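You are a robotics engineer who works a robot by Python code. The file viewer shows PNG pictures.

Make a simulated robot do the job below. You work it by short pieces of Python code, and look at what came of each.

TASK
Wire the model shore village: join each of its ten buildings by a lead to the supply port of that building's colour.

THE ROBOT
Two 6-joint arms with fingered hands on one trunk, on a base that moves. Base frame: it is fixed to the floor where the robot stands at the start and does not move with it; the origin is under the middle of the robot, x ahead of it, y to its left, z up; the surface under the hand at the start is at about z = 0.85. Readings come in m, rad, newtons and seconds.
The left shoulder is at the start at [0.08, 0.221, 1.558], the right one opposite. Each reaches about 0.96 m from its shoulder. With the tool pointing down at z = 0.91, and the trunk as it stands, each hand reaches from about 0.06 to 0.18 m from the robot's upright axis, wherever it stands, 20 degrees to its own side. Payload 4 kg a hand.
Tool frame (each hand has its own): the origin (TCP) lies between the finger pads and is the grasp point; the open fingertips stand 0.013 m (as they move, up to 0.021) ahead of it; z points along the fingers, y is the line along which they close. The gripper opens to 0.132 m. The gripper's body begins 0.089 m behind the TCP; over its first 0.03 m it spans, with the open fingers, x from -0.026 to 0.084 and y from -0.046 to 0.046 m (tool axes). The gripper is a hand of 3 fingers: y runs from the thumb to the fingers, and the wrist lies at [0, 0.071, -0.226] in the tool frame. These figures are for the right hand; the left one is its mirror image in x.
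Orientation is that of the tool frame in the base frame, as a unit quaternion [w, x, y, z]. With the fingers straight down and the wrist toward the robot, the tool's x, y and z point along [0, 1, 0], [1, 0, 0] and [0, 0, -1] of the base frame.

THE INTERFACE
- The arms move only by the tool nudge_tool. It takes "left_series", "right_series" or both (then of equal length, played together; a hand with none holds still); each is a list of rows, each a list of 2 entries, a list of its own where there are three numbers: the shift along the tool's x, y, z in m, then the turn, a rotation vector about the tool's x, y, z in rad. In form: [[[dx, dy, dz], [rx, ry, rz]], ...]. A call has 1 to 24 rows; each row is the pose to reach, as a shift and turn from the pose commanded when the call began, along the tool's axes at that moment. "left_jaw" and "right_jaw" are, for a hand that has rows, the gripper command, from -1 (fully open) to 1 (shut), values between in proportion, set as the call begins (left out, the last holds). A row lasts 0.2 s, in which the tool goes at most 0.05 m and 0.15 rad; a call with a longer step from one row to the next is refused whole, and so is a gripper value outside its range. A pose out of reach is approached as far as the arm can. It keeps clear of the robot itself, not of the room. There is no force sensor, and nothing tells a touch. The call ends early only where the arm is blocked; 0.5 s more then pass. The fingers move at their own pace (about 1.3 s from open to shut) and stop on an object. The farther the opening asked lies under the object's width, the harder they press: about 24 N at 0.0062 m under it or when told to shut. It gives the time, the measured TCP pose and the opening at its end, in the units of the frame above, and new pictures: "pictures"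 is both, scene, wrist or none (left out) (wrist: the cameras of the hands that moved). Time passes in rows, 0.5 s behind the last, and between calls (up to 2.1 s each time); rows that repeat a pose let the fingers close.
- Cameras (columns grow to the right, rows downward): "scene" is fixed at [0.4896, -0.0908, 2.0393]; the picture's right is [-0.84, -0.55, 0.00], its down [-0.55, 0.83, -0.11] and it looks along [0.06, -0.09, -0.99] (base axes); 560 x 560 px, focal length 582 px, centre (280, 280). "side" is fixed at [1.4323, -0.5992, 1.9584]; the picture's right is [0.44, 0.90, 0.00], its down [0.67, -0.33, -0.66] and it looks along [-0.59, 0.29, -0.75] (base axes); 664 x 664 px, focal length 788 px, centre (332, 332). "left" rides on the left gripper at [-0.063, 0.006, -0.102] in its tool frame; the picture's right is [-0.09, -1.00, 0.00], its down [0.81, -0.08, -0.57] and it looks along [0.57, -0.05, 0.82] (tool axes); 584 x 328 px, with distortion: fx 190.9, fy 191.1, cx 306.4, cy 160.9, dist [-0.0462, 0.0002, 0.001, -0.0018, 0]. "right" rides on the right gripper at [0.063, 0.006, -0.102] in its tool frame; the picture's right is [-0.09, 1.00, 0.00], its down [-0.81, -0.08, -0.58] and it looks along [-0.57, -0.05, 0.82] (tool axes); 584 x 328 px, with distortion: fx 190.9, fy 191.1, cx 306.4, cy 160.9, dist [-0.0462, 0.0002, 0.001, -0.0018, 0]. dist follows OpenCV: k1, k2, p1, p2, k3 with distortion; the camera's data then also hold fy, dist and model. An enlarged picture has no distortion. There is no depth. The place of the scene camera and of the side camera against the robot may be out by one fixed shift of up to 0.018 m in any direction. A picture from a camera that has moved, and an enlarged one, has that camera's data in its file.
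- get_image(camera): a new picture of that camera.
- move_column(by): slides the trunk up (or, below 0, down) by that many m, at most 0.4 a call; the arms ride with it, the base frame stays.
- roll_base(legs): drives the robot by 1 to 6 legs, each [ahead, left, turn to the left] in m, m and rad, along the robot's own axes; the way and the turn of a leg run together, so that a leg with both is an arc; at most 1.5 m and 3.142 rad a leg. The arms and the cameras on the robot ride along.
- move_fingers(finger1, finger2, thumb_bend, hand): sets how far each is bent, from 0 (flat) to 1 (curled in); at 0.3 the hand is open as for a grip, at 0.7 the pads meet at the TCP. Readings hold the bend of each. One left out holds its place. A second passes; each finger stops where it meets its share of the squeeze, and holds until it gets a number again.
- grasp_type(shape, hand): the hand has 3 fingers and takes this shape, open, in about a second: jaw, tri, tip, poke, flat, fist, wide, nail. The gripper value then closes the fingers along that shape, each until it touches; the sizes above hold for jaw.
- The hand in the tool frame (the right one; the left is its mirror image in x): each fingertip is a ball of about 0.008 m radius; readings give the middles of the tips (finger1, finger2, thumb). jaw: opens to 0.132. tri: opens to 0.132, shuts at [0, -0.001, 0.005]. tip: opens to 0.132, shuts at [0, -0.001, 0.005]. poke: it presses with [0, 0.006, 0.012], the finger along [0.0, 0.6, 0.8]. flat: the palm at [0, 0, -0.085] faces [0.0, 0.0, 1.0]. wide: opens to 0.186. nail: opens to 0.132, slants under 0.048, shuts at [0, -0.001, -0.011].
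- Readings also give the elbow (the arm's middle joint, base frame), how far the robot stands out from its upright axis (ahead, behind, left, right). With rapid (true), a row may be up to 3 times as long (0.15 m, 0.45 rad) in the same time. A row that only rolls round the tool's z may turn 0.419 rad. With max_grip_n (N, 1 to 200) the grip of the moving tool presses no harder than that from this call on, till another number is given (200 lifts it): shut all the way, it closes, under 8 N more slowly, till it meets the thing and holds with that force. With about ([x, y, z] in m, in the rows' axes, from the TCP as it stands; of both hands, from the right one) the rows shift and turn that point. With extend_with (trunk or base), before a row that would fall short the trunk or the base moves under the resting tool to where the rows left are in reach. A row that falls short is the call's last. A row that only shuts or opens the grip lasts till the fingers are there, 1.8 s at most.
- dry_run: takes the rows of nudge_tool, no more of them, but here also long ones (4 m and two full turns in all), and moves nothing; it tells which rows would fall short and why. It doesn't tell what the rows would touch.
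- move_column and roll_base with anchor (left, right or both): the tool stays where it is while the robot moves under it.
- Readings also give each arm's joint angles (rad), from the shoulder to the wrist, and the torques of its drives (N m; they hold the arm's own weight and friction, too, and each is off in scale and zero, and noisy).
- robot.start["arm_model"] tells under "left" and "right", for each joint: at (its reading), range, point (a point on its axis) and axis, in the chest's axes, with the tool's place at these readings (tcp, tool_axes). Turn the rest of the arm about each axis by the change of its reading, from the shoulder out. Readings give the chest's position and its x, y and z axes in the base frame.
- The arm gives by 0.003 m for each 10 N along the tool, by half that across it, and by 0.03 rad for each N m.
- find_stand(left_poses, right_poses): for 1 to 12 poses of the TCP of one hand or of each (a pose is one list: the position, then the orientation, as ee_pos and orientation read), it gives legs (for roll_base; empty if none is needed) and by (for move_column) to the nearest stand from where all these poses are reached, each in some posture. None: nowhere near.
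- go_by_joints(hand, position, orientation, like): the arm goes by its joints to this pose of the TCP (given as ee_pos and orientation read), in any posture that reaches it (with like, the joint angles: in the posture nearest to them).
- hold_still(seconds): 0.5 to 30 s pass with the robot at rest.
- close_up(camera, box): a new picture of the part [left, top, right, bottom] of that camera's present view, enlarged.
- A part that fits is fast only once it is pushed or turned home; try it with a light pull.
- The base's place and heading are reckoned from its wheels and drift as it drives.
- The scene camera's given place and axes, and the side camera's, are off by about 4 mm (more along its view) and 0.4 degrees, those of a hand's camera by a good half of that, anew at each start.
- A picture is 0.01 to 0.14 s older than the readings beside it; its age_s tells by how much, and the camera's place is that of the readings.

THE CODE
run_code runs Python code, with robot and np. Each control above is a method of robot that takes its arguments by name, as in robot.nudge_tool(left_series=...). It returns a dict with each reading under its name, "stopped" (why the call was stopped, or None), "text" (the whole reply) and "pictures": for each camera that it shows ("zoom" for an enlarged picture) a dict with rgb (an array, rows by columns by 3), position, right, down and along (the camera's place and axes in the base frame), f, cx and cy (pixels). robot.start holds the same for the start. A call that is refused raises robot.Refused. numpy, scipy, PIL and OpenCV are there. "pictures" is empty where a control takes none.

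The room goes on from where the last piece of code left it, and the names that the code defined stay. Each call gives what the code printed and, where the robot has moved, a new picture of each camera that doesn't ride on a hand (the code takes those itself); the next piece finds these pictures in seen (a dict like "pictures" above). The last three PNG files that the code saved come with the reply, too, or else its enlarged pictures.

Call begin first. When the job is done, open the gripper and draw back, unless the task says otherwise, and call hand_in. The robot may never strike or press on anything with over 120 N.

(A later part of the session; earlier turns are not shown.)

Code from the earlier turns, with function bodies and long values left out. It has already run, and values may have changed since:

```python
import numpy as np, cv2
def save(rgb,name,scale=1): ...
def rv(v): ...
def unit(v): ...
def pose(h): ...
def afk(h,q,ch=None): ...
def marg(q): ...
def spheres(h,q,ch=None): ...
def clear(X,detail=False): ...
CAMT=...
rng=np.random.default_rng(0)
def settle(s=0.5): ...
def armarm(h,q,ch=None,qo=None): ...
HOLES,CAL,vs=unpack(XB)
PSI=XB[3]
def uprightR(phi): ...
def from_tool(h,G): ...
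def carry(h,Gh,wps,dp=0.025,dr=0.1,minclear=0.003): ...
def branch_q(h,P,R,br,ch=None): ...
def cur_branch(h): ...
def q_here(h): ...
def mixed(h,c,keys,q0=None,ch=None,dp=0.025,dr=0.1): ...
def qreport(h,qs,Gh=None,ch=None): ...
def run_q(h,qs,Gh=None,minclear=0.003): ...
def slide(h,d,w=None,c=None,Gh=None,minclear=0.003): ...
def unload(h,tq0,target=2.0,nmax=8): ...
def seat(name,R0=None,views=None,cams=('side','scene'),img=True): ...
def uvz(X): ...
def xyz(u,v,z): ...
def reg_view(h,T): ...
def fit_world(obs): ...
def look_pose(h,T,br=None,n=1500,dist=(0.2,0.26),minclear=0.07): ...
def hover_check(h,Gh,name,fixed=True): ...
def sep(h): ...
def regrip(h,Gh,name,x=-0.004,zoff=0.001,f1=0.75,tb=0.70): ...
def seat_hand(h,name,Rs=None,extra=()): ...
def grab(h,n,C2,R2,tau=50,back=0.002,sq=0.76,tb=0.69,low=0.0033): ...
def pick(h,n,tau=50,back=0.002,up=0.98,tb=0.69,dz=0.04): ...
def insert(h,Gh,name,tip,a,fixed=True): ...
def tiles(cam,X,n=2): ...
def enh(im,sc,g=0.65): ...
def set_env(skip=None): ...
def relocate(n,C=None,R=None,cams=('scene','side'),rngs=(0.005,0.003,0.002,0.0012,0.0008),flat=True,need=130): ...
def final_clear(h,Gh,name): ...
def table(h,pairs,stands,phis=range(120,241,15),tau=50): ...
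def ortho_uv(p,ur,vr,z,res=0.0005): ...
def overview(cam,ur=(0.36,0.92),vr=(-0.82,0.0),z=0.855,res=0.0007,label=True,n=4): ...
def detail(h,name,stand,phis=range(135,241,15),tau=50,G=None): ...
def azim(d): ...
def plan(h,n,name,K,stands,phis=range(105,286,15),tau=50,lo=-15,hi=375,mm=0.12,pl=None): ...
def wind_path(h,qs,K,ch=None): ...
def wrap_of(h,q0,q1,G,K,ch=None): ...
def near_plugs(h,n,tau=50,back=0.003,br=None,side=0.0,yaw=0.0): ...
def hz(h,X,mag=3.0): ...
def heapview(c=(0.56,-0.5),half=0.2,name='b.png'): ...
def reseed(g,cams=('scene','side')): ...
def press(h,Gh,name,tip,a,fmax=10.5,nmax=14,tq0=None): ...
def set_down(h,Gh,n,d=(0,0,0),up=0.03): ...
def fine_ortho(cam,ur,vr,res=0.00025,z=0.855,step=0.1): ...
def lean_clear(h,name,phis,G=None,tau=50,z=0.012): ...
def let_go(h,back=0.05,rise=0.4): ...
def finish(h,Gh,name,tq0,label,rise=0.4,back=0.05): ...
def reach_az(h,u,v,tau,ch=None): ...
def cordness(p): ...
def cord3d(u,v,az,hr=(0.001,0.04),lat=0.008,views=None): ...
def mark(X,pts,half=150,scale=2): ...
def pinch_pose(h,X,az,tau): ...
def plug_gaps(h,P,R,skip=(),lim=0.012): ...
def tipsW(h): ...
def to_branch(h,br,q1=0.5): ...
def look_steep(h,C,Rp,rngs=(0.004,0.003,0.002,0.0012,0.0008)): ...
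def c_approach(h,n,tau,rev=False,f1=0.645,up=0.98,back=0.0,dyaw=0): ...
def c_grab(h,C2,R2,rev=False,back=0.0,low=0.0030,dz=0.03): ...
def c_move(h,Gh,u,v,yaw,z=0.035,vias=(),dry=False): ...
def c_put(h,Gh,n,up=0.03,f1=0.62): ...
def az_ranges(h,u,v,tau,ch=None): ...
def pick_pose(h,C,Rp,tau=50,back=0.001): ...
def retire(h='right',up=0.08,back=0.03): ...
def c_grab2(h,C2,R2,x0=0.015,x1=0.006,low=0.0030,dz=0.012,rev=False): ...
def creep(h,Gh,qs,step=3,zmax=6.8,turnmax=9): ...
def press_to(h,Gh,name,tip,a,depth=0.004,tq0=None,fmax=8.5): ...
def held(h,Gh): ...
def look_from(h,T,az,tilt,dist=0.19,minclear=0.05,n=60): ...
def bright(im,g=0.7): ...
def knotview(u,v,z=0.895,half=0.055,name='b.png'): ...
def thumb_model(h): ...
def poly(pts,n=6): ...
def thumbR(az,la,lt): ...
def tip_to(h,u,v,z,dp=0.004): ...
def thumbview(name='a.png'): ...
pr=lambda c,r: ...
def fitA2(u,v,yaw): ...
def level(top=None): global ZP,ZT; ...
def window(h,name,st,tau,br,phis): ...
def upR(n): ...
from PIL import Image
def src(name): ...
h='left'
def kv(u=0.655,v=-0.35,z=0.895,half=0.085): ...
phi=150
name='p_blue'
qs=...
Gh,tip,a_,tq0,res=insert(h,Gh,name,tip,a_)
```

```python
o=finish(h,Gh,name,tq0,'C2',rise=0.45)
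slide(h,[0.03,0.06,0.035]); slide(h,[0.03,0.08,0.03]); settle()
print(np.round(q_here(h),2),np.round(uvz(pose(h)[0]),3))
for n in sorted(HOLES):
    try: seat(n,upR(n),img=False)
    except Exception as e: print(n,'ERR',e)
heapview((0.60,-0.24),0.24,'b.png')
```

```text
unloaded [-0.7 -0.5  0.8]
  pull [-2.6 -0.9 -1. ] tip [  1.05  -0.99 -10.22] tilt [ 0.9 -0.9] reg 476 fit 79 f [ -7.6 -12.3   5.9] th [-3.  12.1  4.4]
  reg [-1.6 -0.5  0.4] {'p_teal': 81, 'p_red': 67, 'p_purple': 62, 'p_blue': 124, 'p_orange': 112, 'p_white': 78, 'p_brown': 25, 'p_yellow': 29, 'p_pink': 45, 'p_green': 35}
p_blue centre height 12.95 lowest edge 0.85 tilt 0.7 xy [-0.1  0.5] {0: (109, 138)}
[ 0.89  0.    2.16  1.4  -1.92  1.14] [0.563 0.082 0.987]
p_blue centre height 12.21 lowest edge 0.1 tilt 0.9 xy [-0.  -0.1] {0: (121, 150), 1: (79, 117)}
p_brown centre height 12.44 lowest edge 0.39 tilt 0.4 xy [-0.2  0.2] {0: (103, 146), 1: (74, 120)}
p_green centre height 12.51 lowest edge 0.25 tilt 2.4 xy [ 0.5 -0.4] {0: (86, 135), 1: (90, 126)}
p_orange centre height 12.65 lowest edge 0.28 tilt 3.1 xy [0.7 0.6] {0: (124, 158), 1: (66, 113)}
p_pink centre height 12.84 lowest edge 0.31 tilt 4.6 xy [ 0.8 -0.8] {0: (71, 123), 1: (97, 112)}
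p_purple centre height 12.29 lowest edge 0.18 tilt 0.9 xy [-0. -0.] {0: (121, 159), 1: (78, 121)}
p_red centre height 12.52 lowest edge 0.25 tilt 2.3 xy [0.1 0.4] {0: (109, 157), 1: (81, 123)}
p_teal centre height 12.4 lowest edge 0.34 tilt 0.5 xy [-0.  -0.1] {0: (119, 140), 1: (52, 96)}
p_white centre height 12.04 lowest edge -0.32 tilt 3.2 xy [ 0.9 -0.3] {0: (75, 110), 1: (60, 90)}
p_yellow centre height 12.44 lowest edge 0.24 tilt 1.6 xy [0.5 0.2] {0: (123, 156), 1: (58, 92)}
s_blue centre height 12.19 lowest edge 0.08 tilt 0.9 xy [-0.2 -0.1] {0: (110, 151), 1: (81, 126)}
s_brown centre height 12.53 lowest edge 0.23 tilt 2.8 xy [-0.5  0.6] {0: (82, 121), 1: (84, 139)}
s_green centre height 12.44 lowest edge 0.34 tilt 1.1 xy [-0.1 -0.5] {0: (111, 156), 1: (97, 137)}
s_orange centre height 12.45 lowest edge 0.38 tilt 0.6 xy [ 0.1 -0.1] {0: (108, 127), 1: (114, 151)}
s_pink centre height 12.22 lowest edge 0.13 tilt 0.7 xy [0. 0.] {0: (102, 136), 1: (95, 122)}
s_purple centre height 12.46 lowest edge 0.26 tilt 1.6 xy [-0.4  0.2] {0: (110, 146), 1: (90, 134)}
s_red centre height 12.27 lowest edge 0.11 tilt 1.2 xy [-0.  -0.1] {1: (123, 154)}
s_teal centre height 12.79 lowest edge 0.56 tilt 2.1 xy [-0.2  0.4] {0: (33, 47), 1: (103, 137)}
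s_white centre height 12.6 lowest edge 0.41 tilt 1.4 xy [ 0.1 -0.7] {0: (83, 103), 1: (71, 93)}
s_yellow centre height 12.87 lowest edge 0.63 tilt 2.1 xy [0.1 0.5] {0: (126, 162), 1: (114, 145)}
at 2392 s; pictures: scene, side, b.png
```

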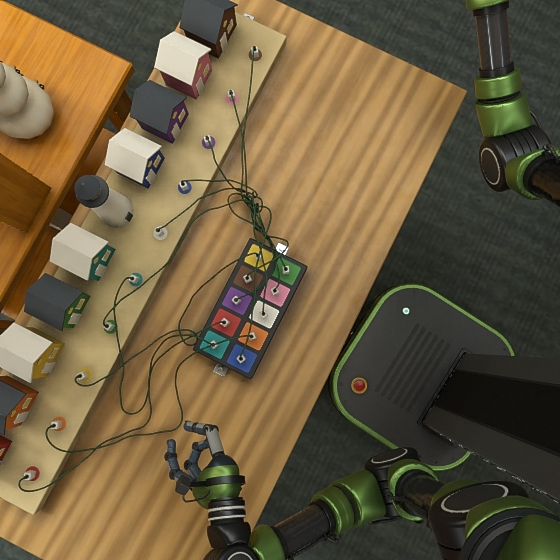

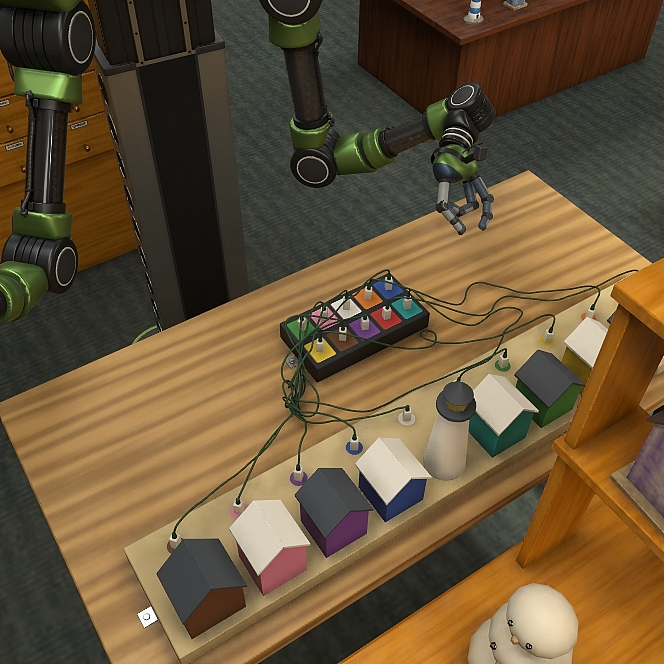

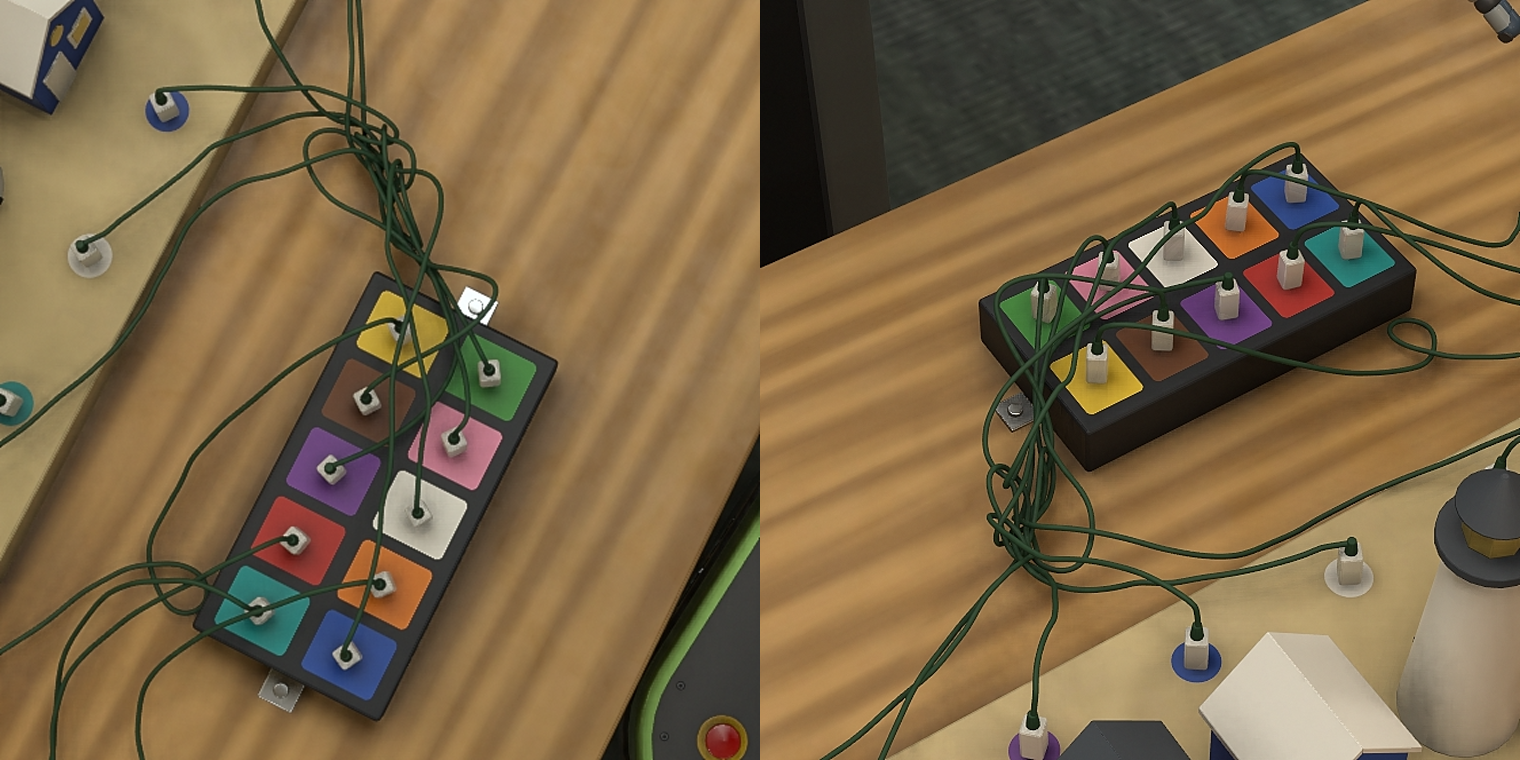

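```python
knotview(0.665,-0.375,0.905,0.045,'a.png')
knotview(0.635,-0.335,0.905,0.045,'b.png')
knotview(0.595,-0.285,0.92,0.05,'c.png')
```

```text
at 2392 s; pictures: a.png, b.png, c.png
```

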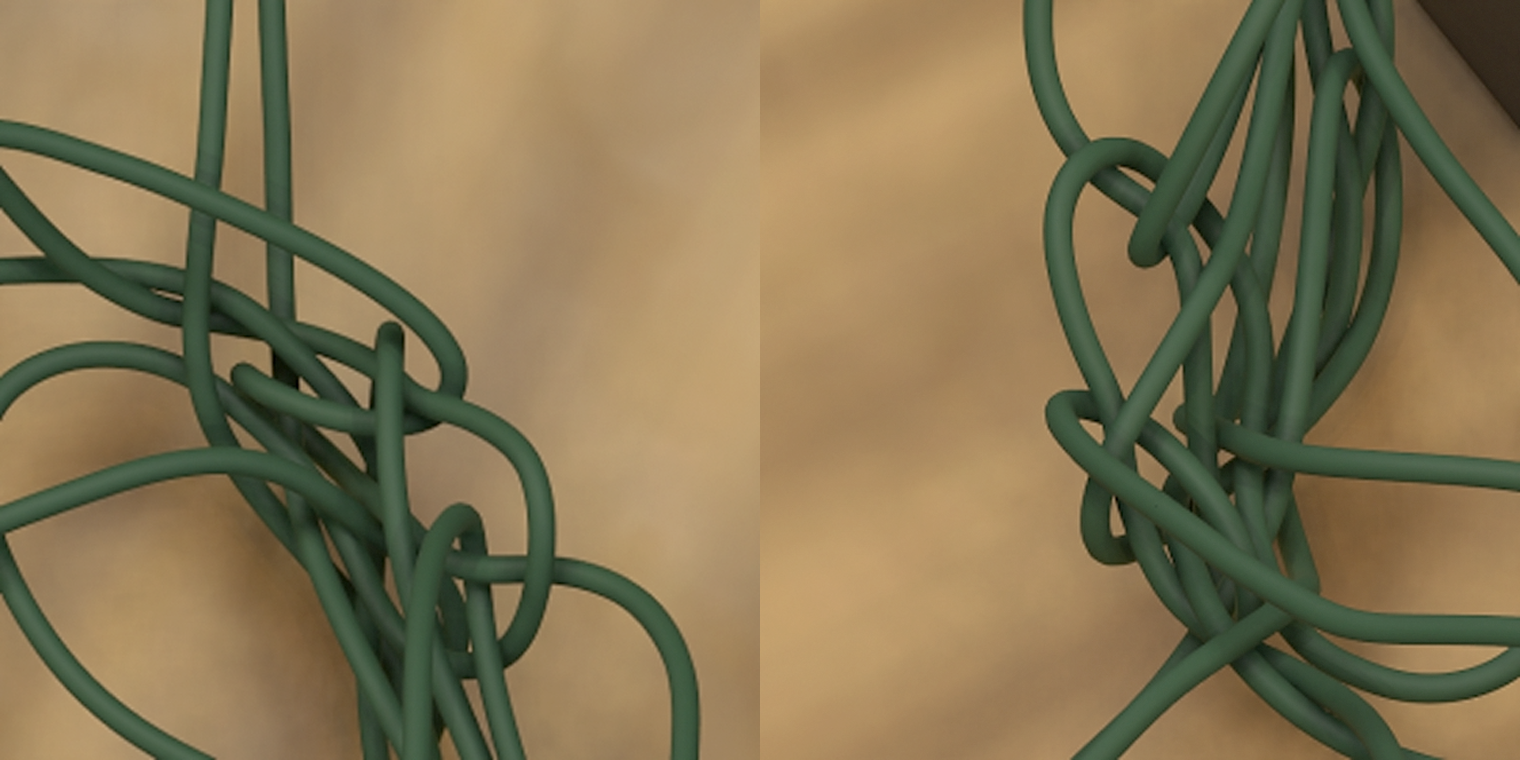

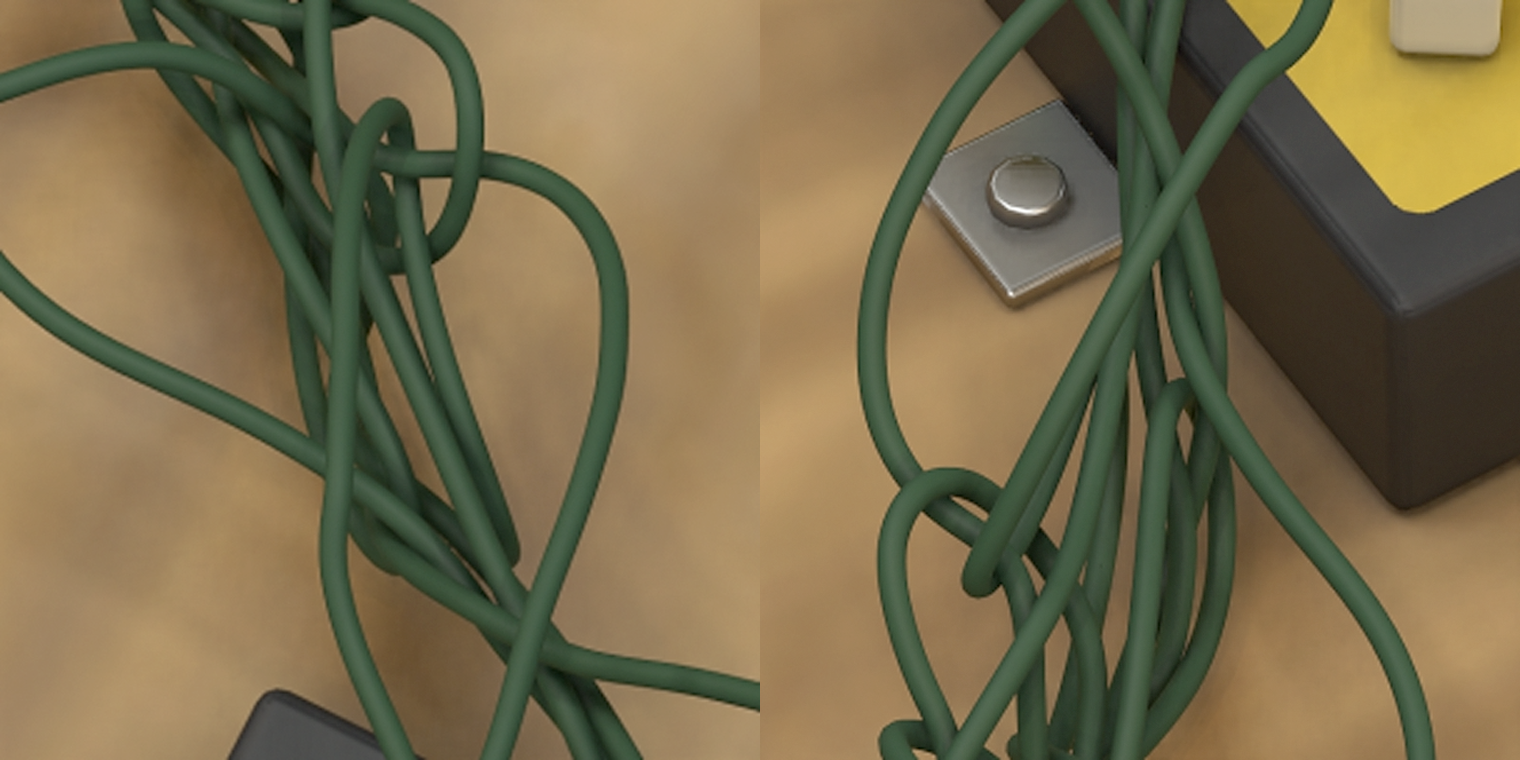

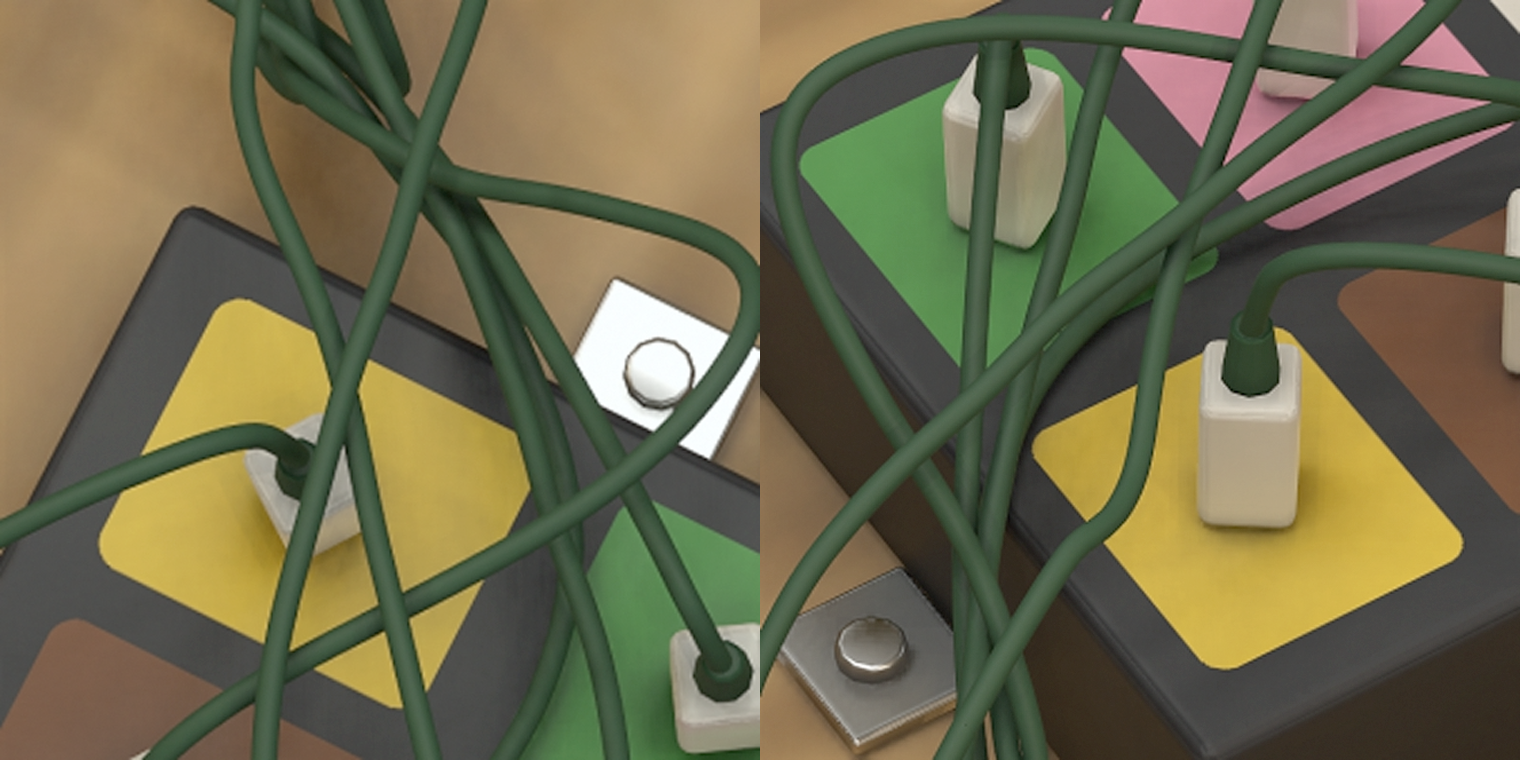

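```python
S_=spheres(h,q_here(h)); print(type(S_),np.shape(S_[0]) if isinstance(S_,tuple) else S_.shape)
CORDS=[((0.70,-0.40,0.91),(0.58,-0.27,0.95)),((0.58,-0.27,0.95),(0.54,-0.08,0.945)),((0.56,-0.33,0.95),(0.54,-0.2,0.945)),((0.68,-0.39,0.91),(0.80,-0.69,0.925)),((0.68,-0.39,0.91),(0.80,-0.45,0.925)),((0.66,-0.39,0.935),(0.80,-0.33,0.935)),((0.68,-0.38,0.91),(0.80,-0.2,0.925)),((0.68,-0.36,0.91),(0.80,0.0,0.925)),((0.60,-0.27,0.935),(0.70,-0.1,0.89)),((0.6,-0.12,0.94),(0.7,0.05,0.89))]
CP=np.vstack([np.linspace(xyz(*a),xyz(*b),14) for a,b in CORDS])
def cord_clear(h,q):
    S=spheres(h,q); C,r=(S[0],S[1]) if isinstance(S,tuple) else (S[:,:3],S[:,3])
    return float((np.linalg.norm(C[:,None]-CP[None],axis=2).min(1)-r).min())
def view_pose(h,T,az,el,dist=(0.17,0.24),n=500,jit=10):
    t,Q=CAMT[h]; best=None; q0=q_here(h)
    for _ in range(n):
        a=np.radians(az+rng.uniform(-jit,jit))+PSI; e=np.radians(el+rng.uniform(-jit/2,jit/2)); d=-np.array([np.cos(e)*np.cos(a),np.cos(e)*np.sin(a),np.sin(e)])
        r=unit(np.cross(d,rng.normal(size=3))); c=np.stack([r,np.cross(d,r),d],1)@rv([-0.5,0,0]); R=c@Q.T; D=rng.uniform(*dist); P=T-d*D-R@t
        q=branch_q(h,P,R,cur_branch(h))
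        if q is None or marg(q)<0.15 or abs(q[4])<0.4: continue
        cost=np.abs(q-q0).sum()*0.3+D*20
        if (best is None or cost<best[0]) and clear(spheres(h,q)).min()>0.03 and cord_clear(h,q)>0.04 and armarm(h,q)>0.1: best=(cost,q,D)
    return best
TK=xyz(0.645,-0.35,0.905); VP={}
for az,el in [(215,25),(200,45),(250,30),(170,35),(50,45),(80,40),(290,45),(120,65)]:
    b=view_pose(h,TK,az,el); VP[(az,el)]=b; print(az,el,None if b is None else (np.round(b[1],2),round(b[2],3)))
```

```text
<class 'numpy.ndarray'> (24, 4)
215 25 None
200 45 (array([-0.83,  0.54,  1.45, -1.34, -1.8 , -1.55]), 0.176)
250 30 (array([-0.85,  0.64,  1.23, -0.38, -1.83,  2.15]), 0.177)
170 35 (array([-0.79,  0.2 ,  1.91, -1.18, -1.61, -1.17]), 0.171)
50 45 (array([-0.04,  0.68,  1.19,  1.42, -1.85,  2.16]), 0.191)
80 40 (array([ 0.09,  0.34,  1.69,  1.54, -1.66,  2.02]), 0.227)
290 45 (array([-0.71,  0.88,  0.94, -0.17, -1.75,  2.61]), 0.174)
120 65 (array([-0.17,  0.28,  2.06,  1.03, -1.83,  1.84]), 0.224)
at 2392 s; pictures: none, as the robot has not moved
```

```python
def visit(h,q,ups=(0.0,1.02,1.06,1.10,1.14)):
    P1,R1=afk(h,q)[:2]; P0=pose(h)[0]
    for up in ups:
        top=max(up,P0[2],P1[2]); keys=[]
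        if top>P0[2]+0.003: keys.append((np.r_[P0[:2],top],None))
        keys.append((np.r_[P1[:2],top],q[3:]))
        if top>P1[2]+0.003: keys.append((P1,q[3:]))
        qs,ok=mixed(h,np.zeros(3),keys)
        if not ok: continue
        rep=qreport(h,qs,None); cc=min(cord_clear(h,x) for x in qs)
        if rep['margin']>0.06 and rep['clear'][0]>0.025 and cc>0.03 and rep['armarm']>0.08:
            run_q(h,qs,None,0.02); settle(); return True
    print('no way',rep,cc); return False
def hand_mosaic(h,Ts,zoom=5):
    return [hz(h,T,zoom)['rgb'] for T in Ts]
TT=[xyz(0.665,-0.378,0.905),xyz(0.632,-0.335,0.905)]
def shots(fn,zoom=3.6):
    z=hz(h,TK,zoom); big=np.array(Image.fromarray(z['rgb']).resize((1460,818),Image.LANCZOS)); save(big,fn); return z
ZV={}
if visit(h,VP[(80,40)][1]): ZV[80]=shots('a.png',4.0)
if visit(h,VP[(50,45)][1]): ZV[50]=shots('b.png',3.6)
```

```text
at 2399 s; pictures: scene, side, a.png, b.png
```

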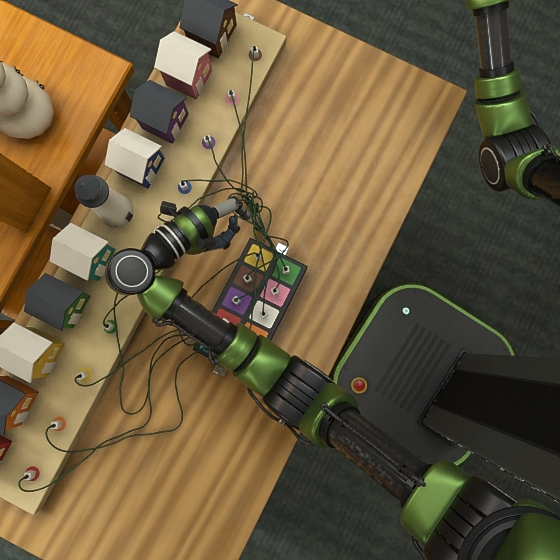

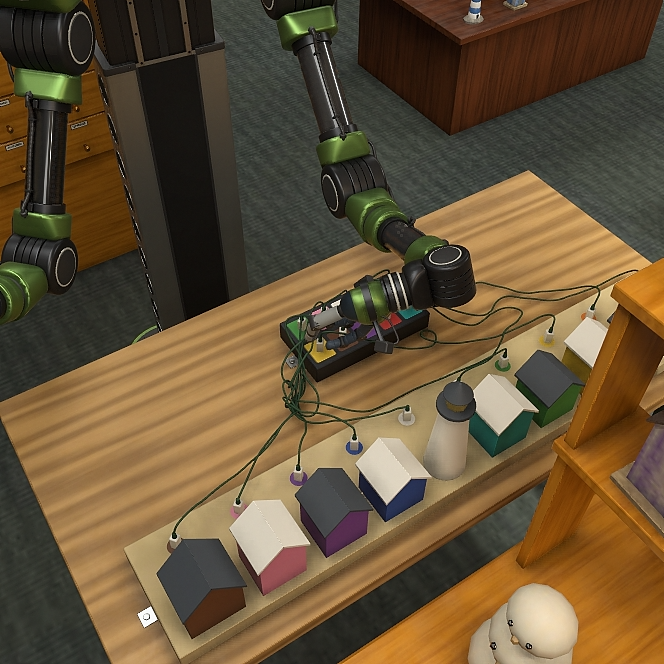

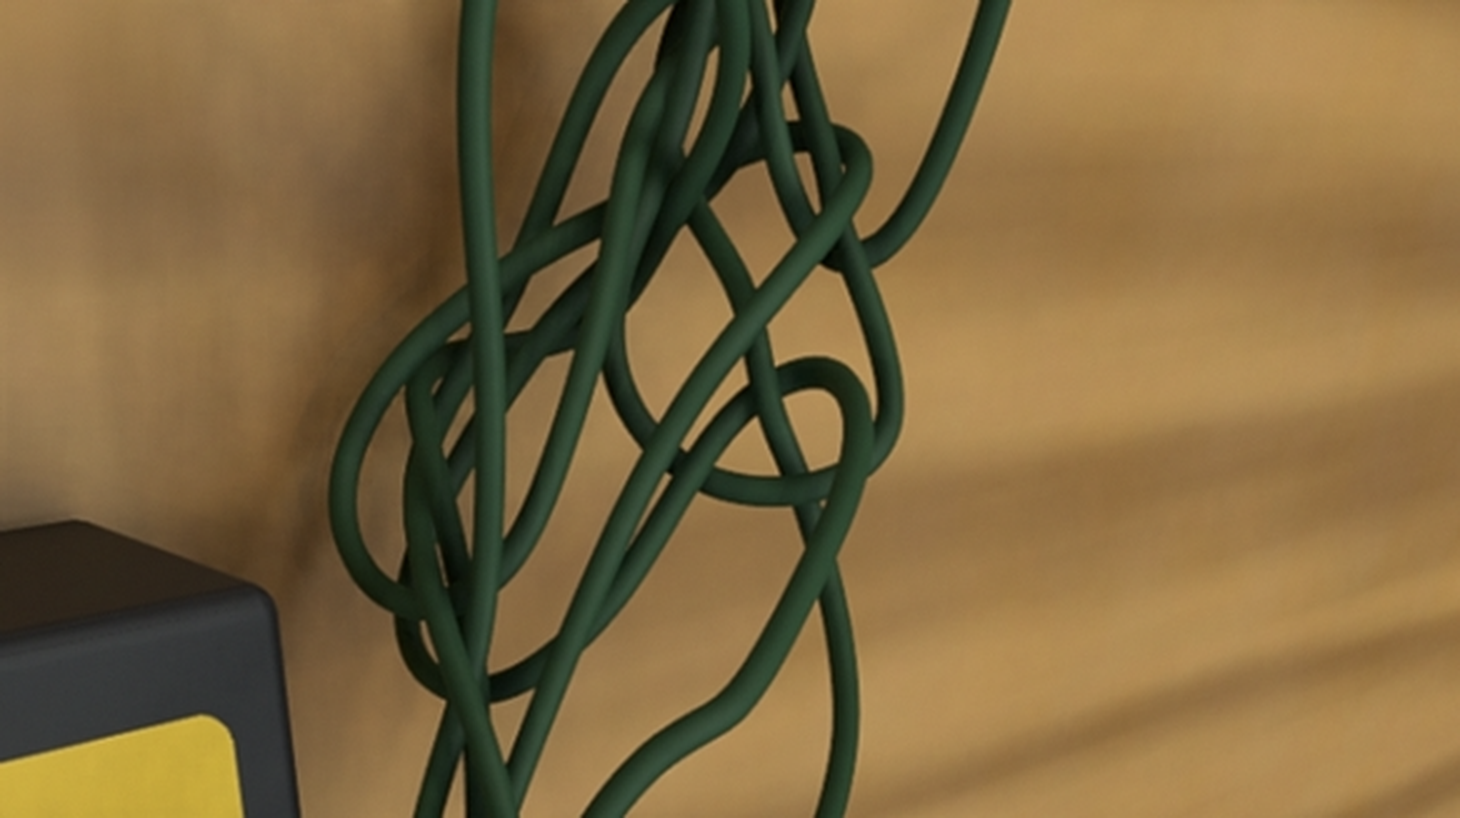

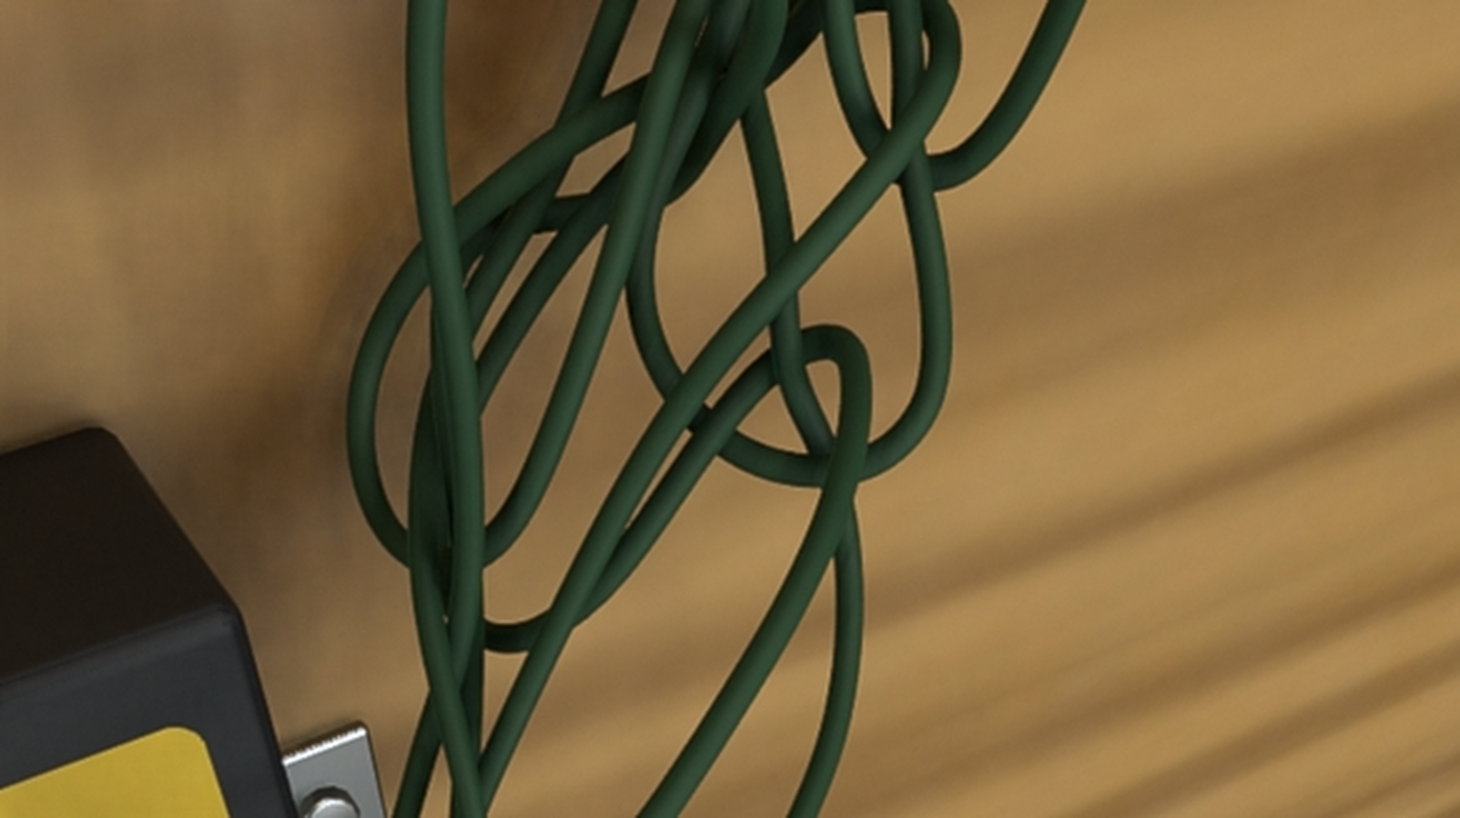

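```python
import cv2
def pano(h,T,W=1500,H=1000,span=0.22,zoom=4.0,axis=None):
    z0=hz(h,T,zoom); O=np.array(z0['position']); d=unit(T-O); ax=(xyz(0.60,-0.29,0.92)-xyz(0.68,-0.40,0.905)) if axis is None else axis
    r=unit(ax-d*(ax@d)); dn=np.cross(d,r)
    if dn[2]>0: r,dn=-r,-dn
    D=np.linalg.norm(T-O); f=W*D/span; Kv=np.array([[f,0,W/2],[0,f,H/2],[0,0,1]]); Rv=np.stack([r,dn,d])
    out=np.zeros((H,W,3),np.float32); wt=np.zeros((H,W),np.float32)
    for a in (-0.38,-0.13,0.13,0.38):
        for b in (-0.2,0.0,0.2):
            try: z=hz(h,T+r*a*span+dn*b*span,zoom)
            except Exception as e: continue
            Kz=np.array([[z['f'],0,z['cx']],[0,z['f'],z['cy']],[0,0,1]]); Rz_=np.stack([z['right'],z['down'],z['along']])
            Hm=Kv@Rv@Rz_.T@np.linalg.inv(Kz); im=z['rgb'].astype(np.float32); hh,ww=im.shape[:2]
            m=np.minimum(np.minimum(np.arange(hh),np.arange(hh)[::-1])[:,None],np.minimum(np.arange(ww),np.arange(ww)[::-1])[None]).astype(np.float32)**3
            mw=cv2.warpPerspective(m,Hm,(W,H)); out+=cv2.warpPerspective(im,Hm,(W,H),flags=cv2.INTER_CUBIC)*mw[...,None]; wt+=mw
    im=np.clip(out/np.maximum(wt,1e-6)[...,None],0,255)/255
    return dict(rgb=(255*im**0.7).astype(np.uint8),O=O,R=Rv,K=Kv)
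PV={}
TK2=xyz(0.652,-0.36,0.905)
PV[50]=pano(h,TK2,span=0.19); save(PV[50]['rgb'],'a.png')
```

```text
at 2399 s; pictures: a.png
```

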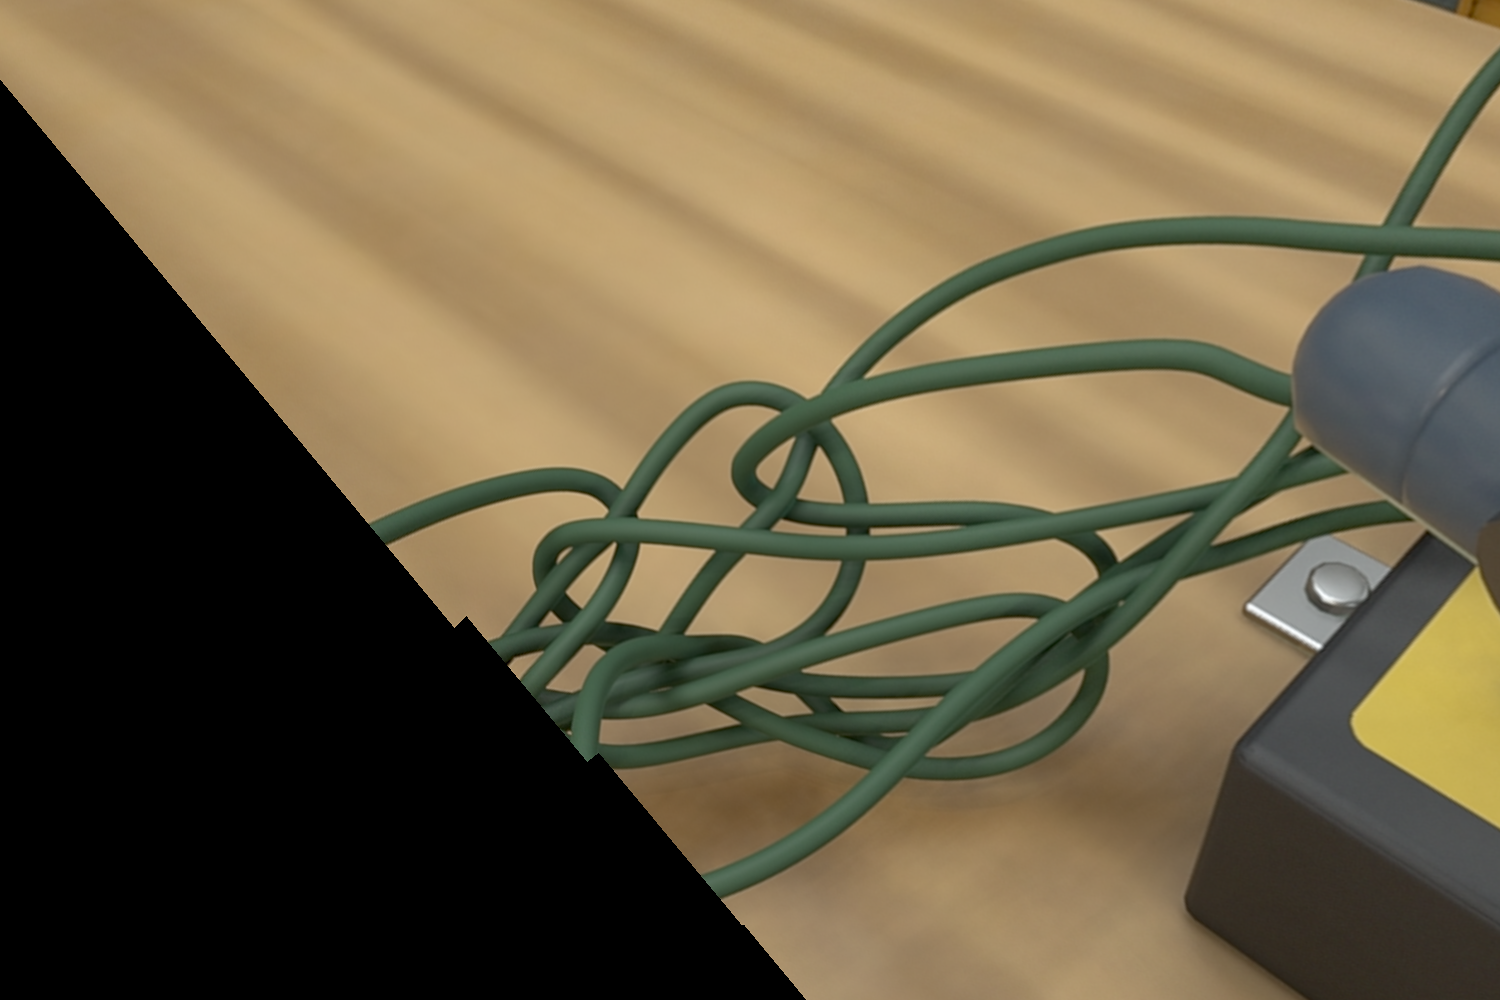

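```python
TK3=xyz(0.675,-0.39,0.905)
b=view_pose(h,TK3,62,42,n=700,jit=8); print(np.round(b[1],2),b[2])
if visit(h,b[1]): PV[62]=pano(h,xyz(0.665,-0.372,0.905),span=0.16); save(PV[62]['rgb'],'a.png')
b=view_pose(h,TK3,195,45,n=700,jit=8); print(np.round(b[1],2),b[2])
if visit(h,b[1]): PV[195]=pano(h,xyz(0.655,-0.365,0.905),span=0.16); save(PV[195]['rgb'],'b.png')
```

```text
[-0.09  0.62  1.3   1.29 -1.54  2.41] 0.19100984407187582
[-0.85  0.24  1.73 -0.43 -1.08  2.42] 0.1740507699932427
at 2408 s; pictures: scene, side, a.png, b.png
```

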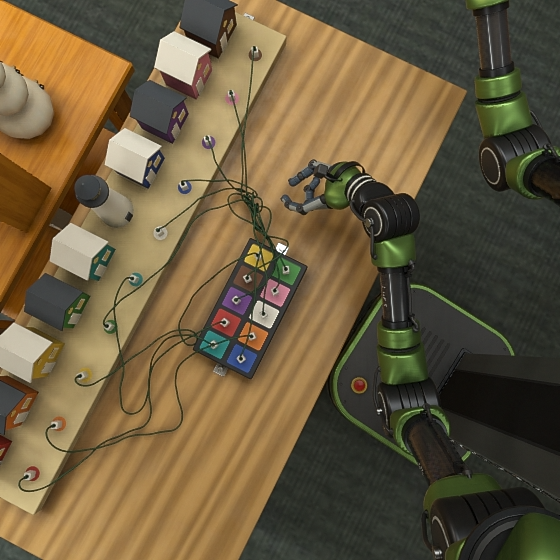

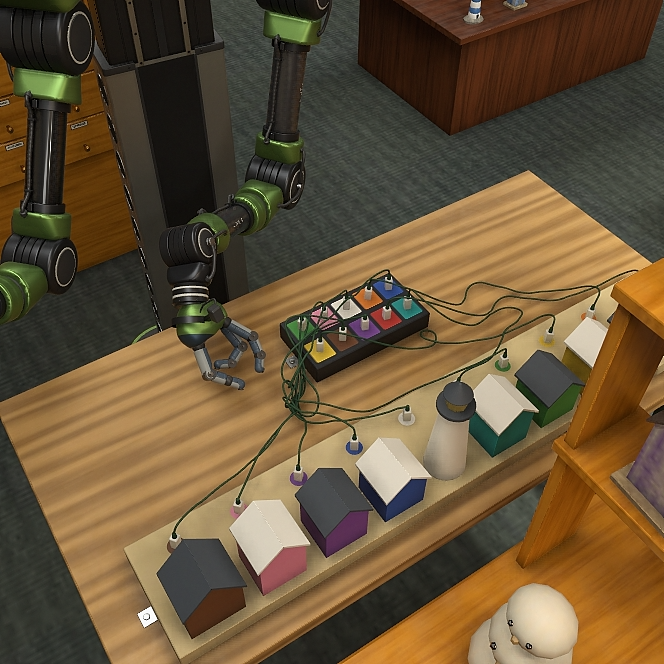

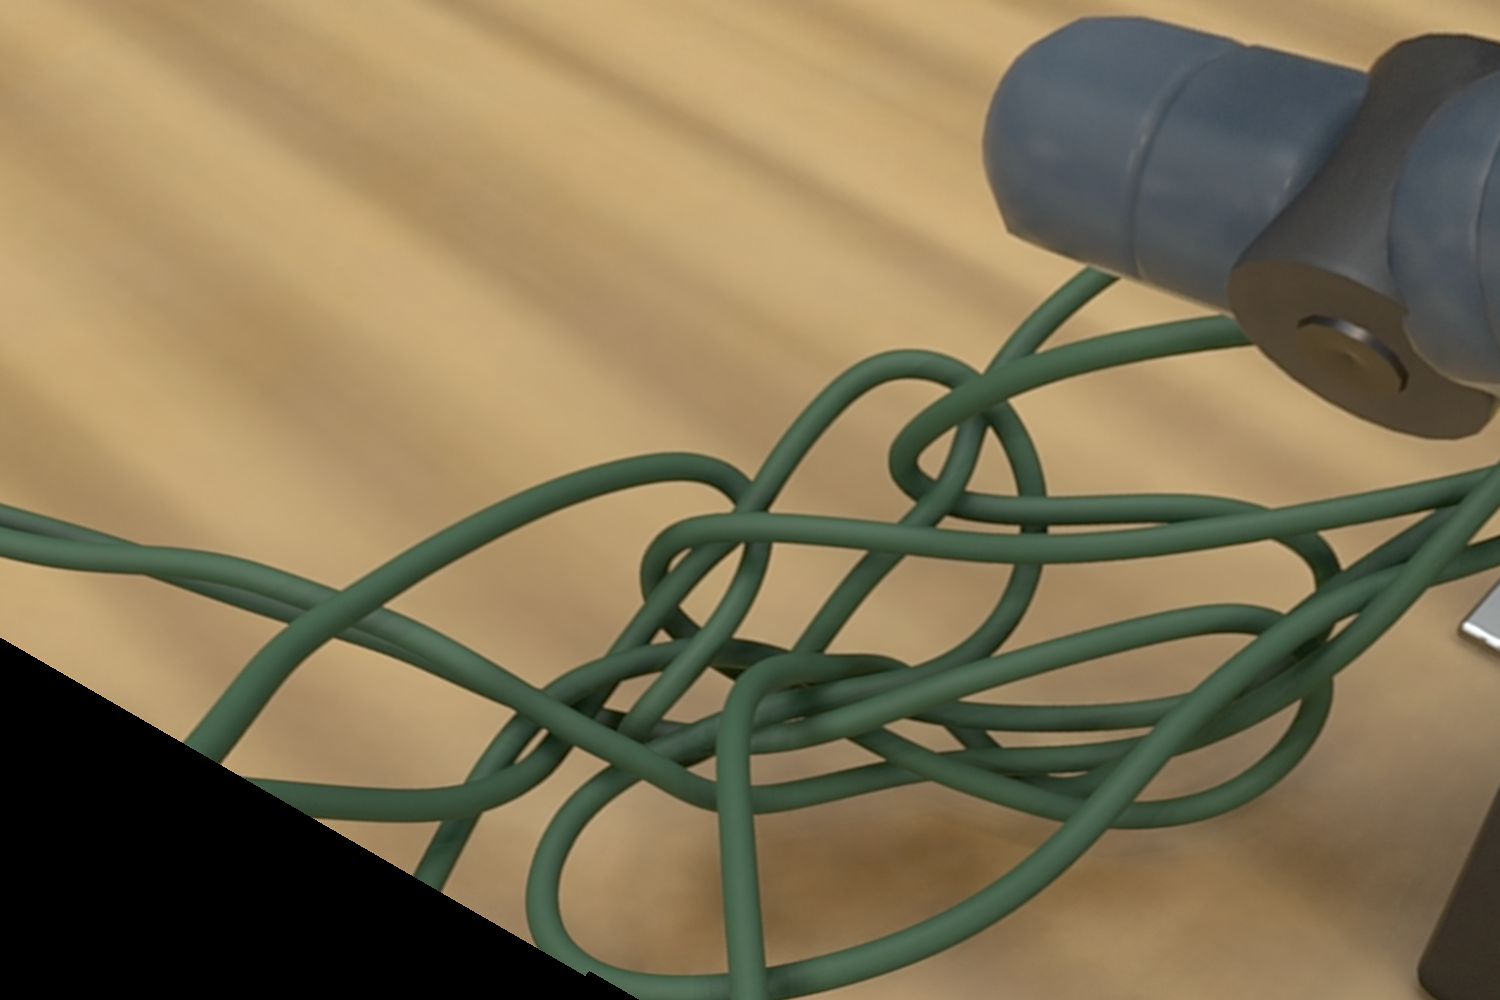

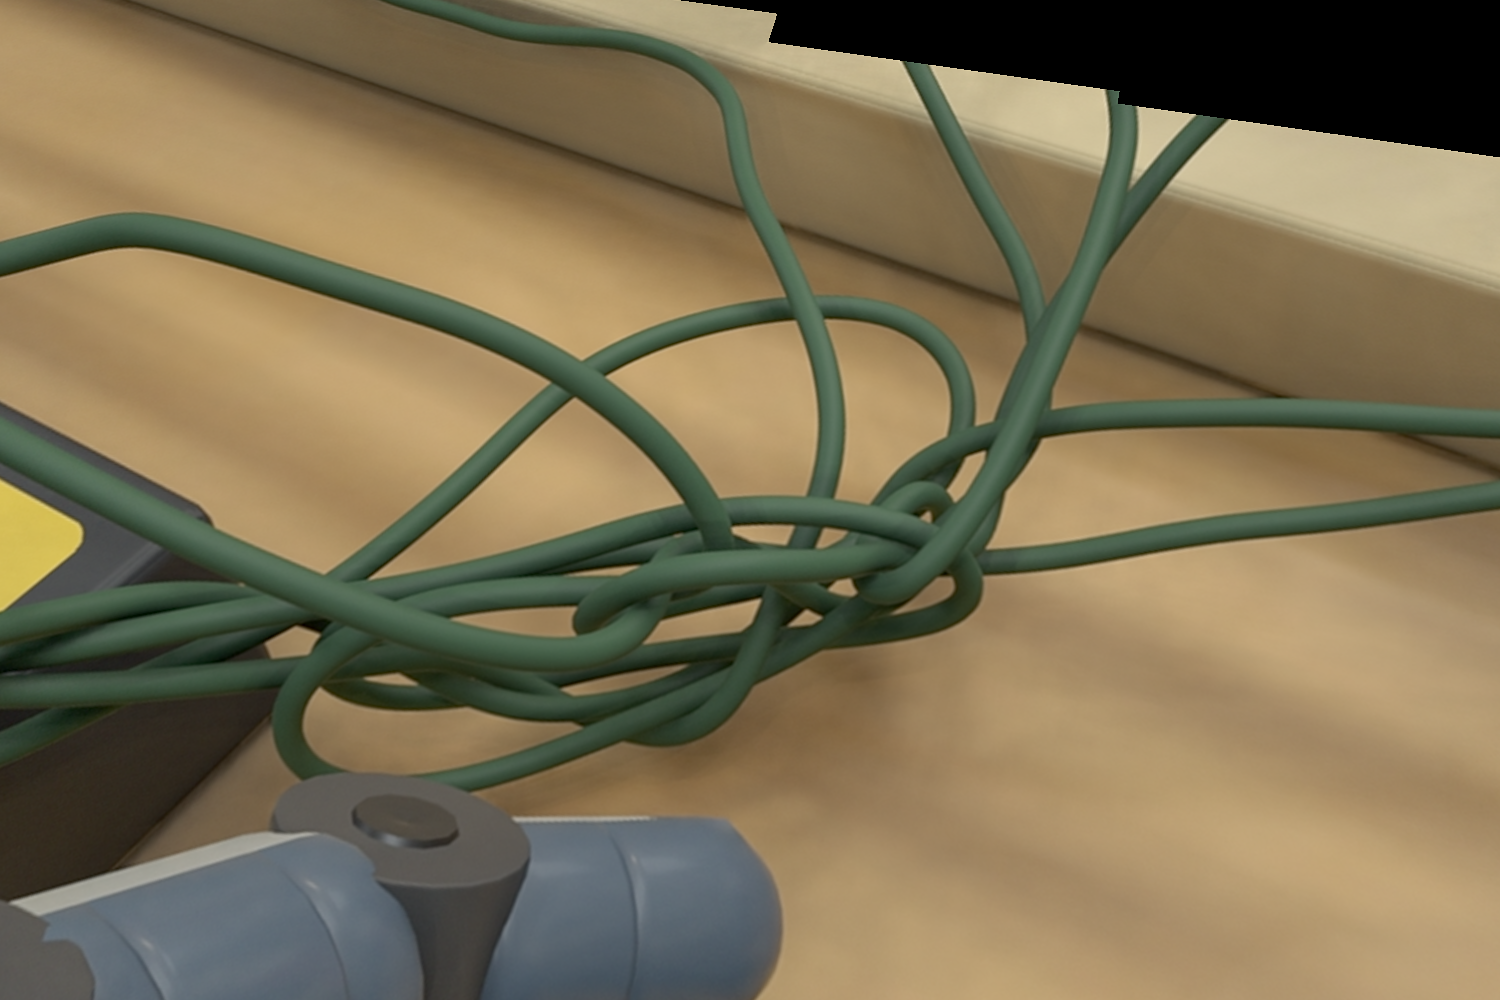

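```python
TK4=xyz(0.628,-0.33,0.90)
for key,(az,el),fn in [(215,(212,30),'a.png'),(255,(255,35),'b.png')]:
    b=view_pose(h,TK4,az,el,n=900,jit=12,dist=(0.17,0.26)); print(key,None if b is None else (np.round(b[1],2),b[2]))
    if b is not None and visit(h,b[1]): PV[key]=pano(h,xyz(0.632,-0.335,0.905),span=0.17); save(PV[key]['rgb'],fn)
```

```text
215 (array([-1.06, -0.05,  1.88, -0.86, -0.99,  2.58]), 0.22426714832440747)
255 (array([-0.86,  0.66,  1.1 , -0.55, -1.69,  2.54]), 0.17470694487461427)
at 2415 s; pictures: scene, side, a.png, b.png
```

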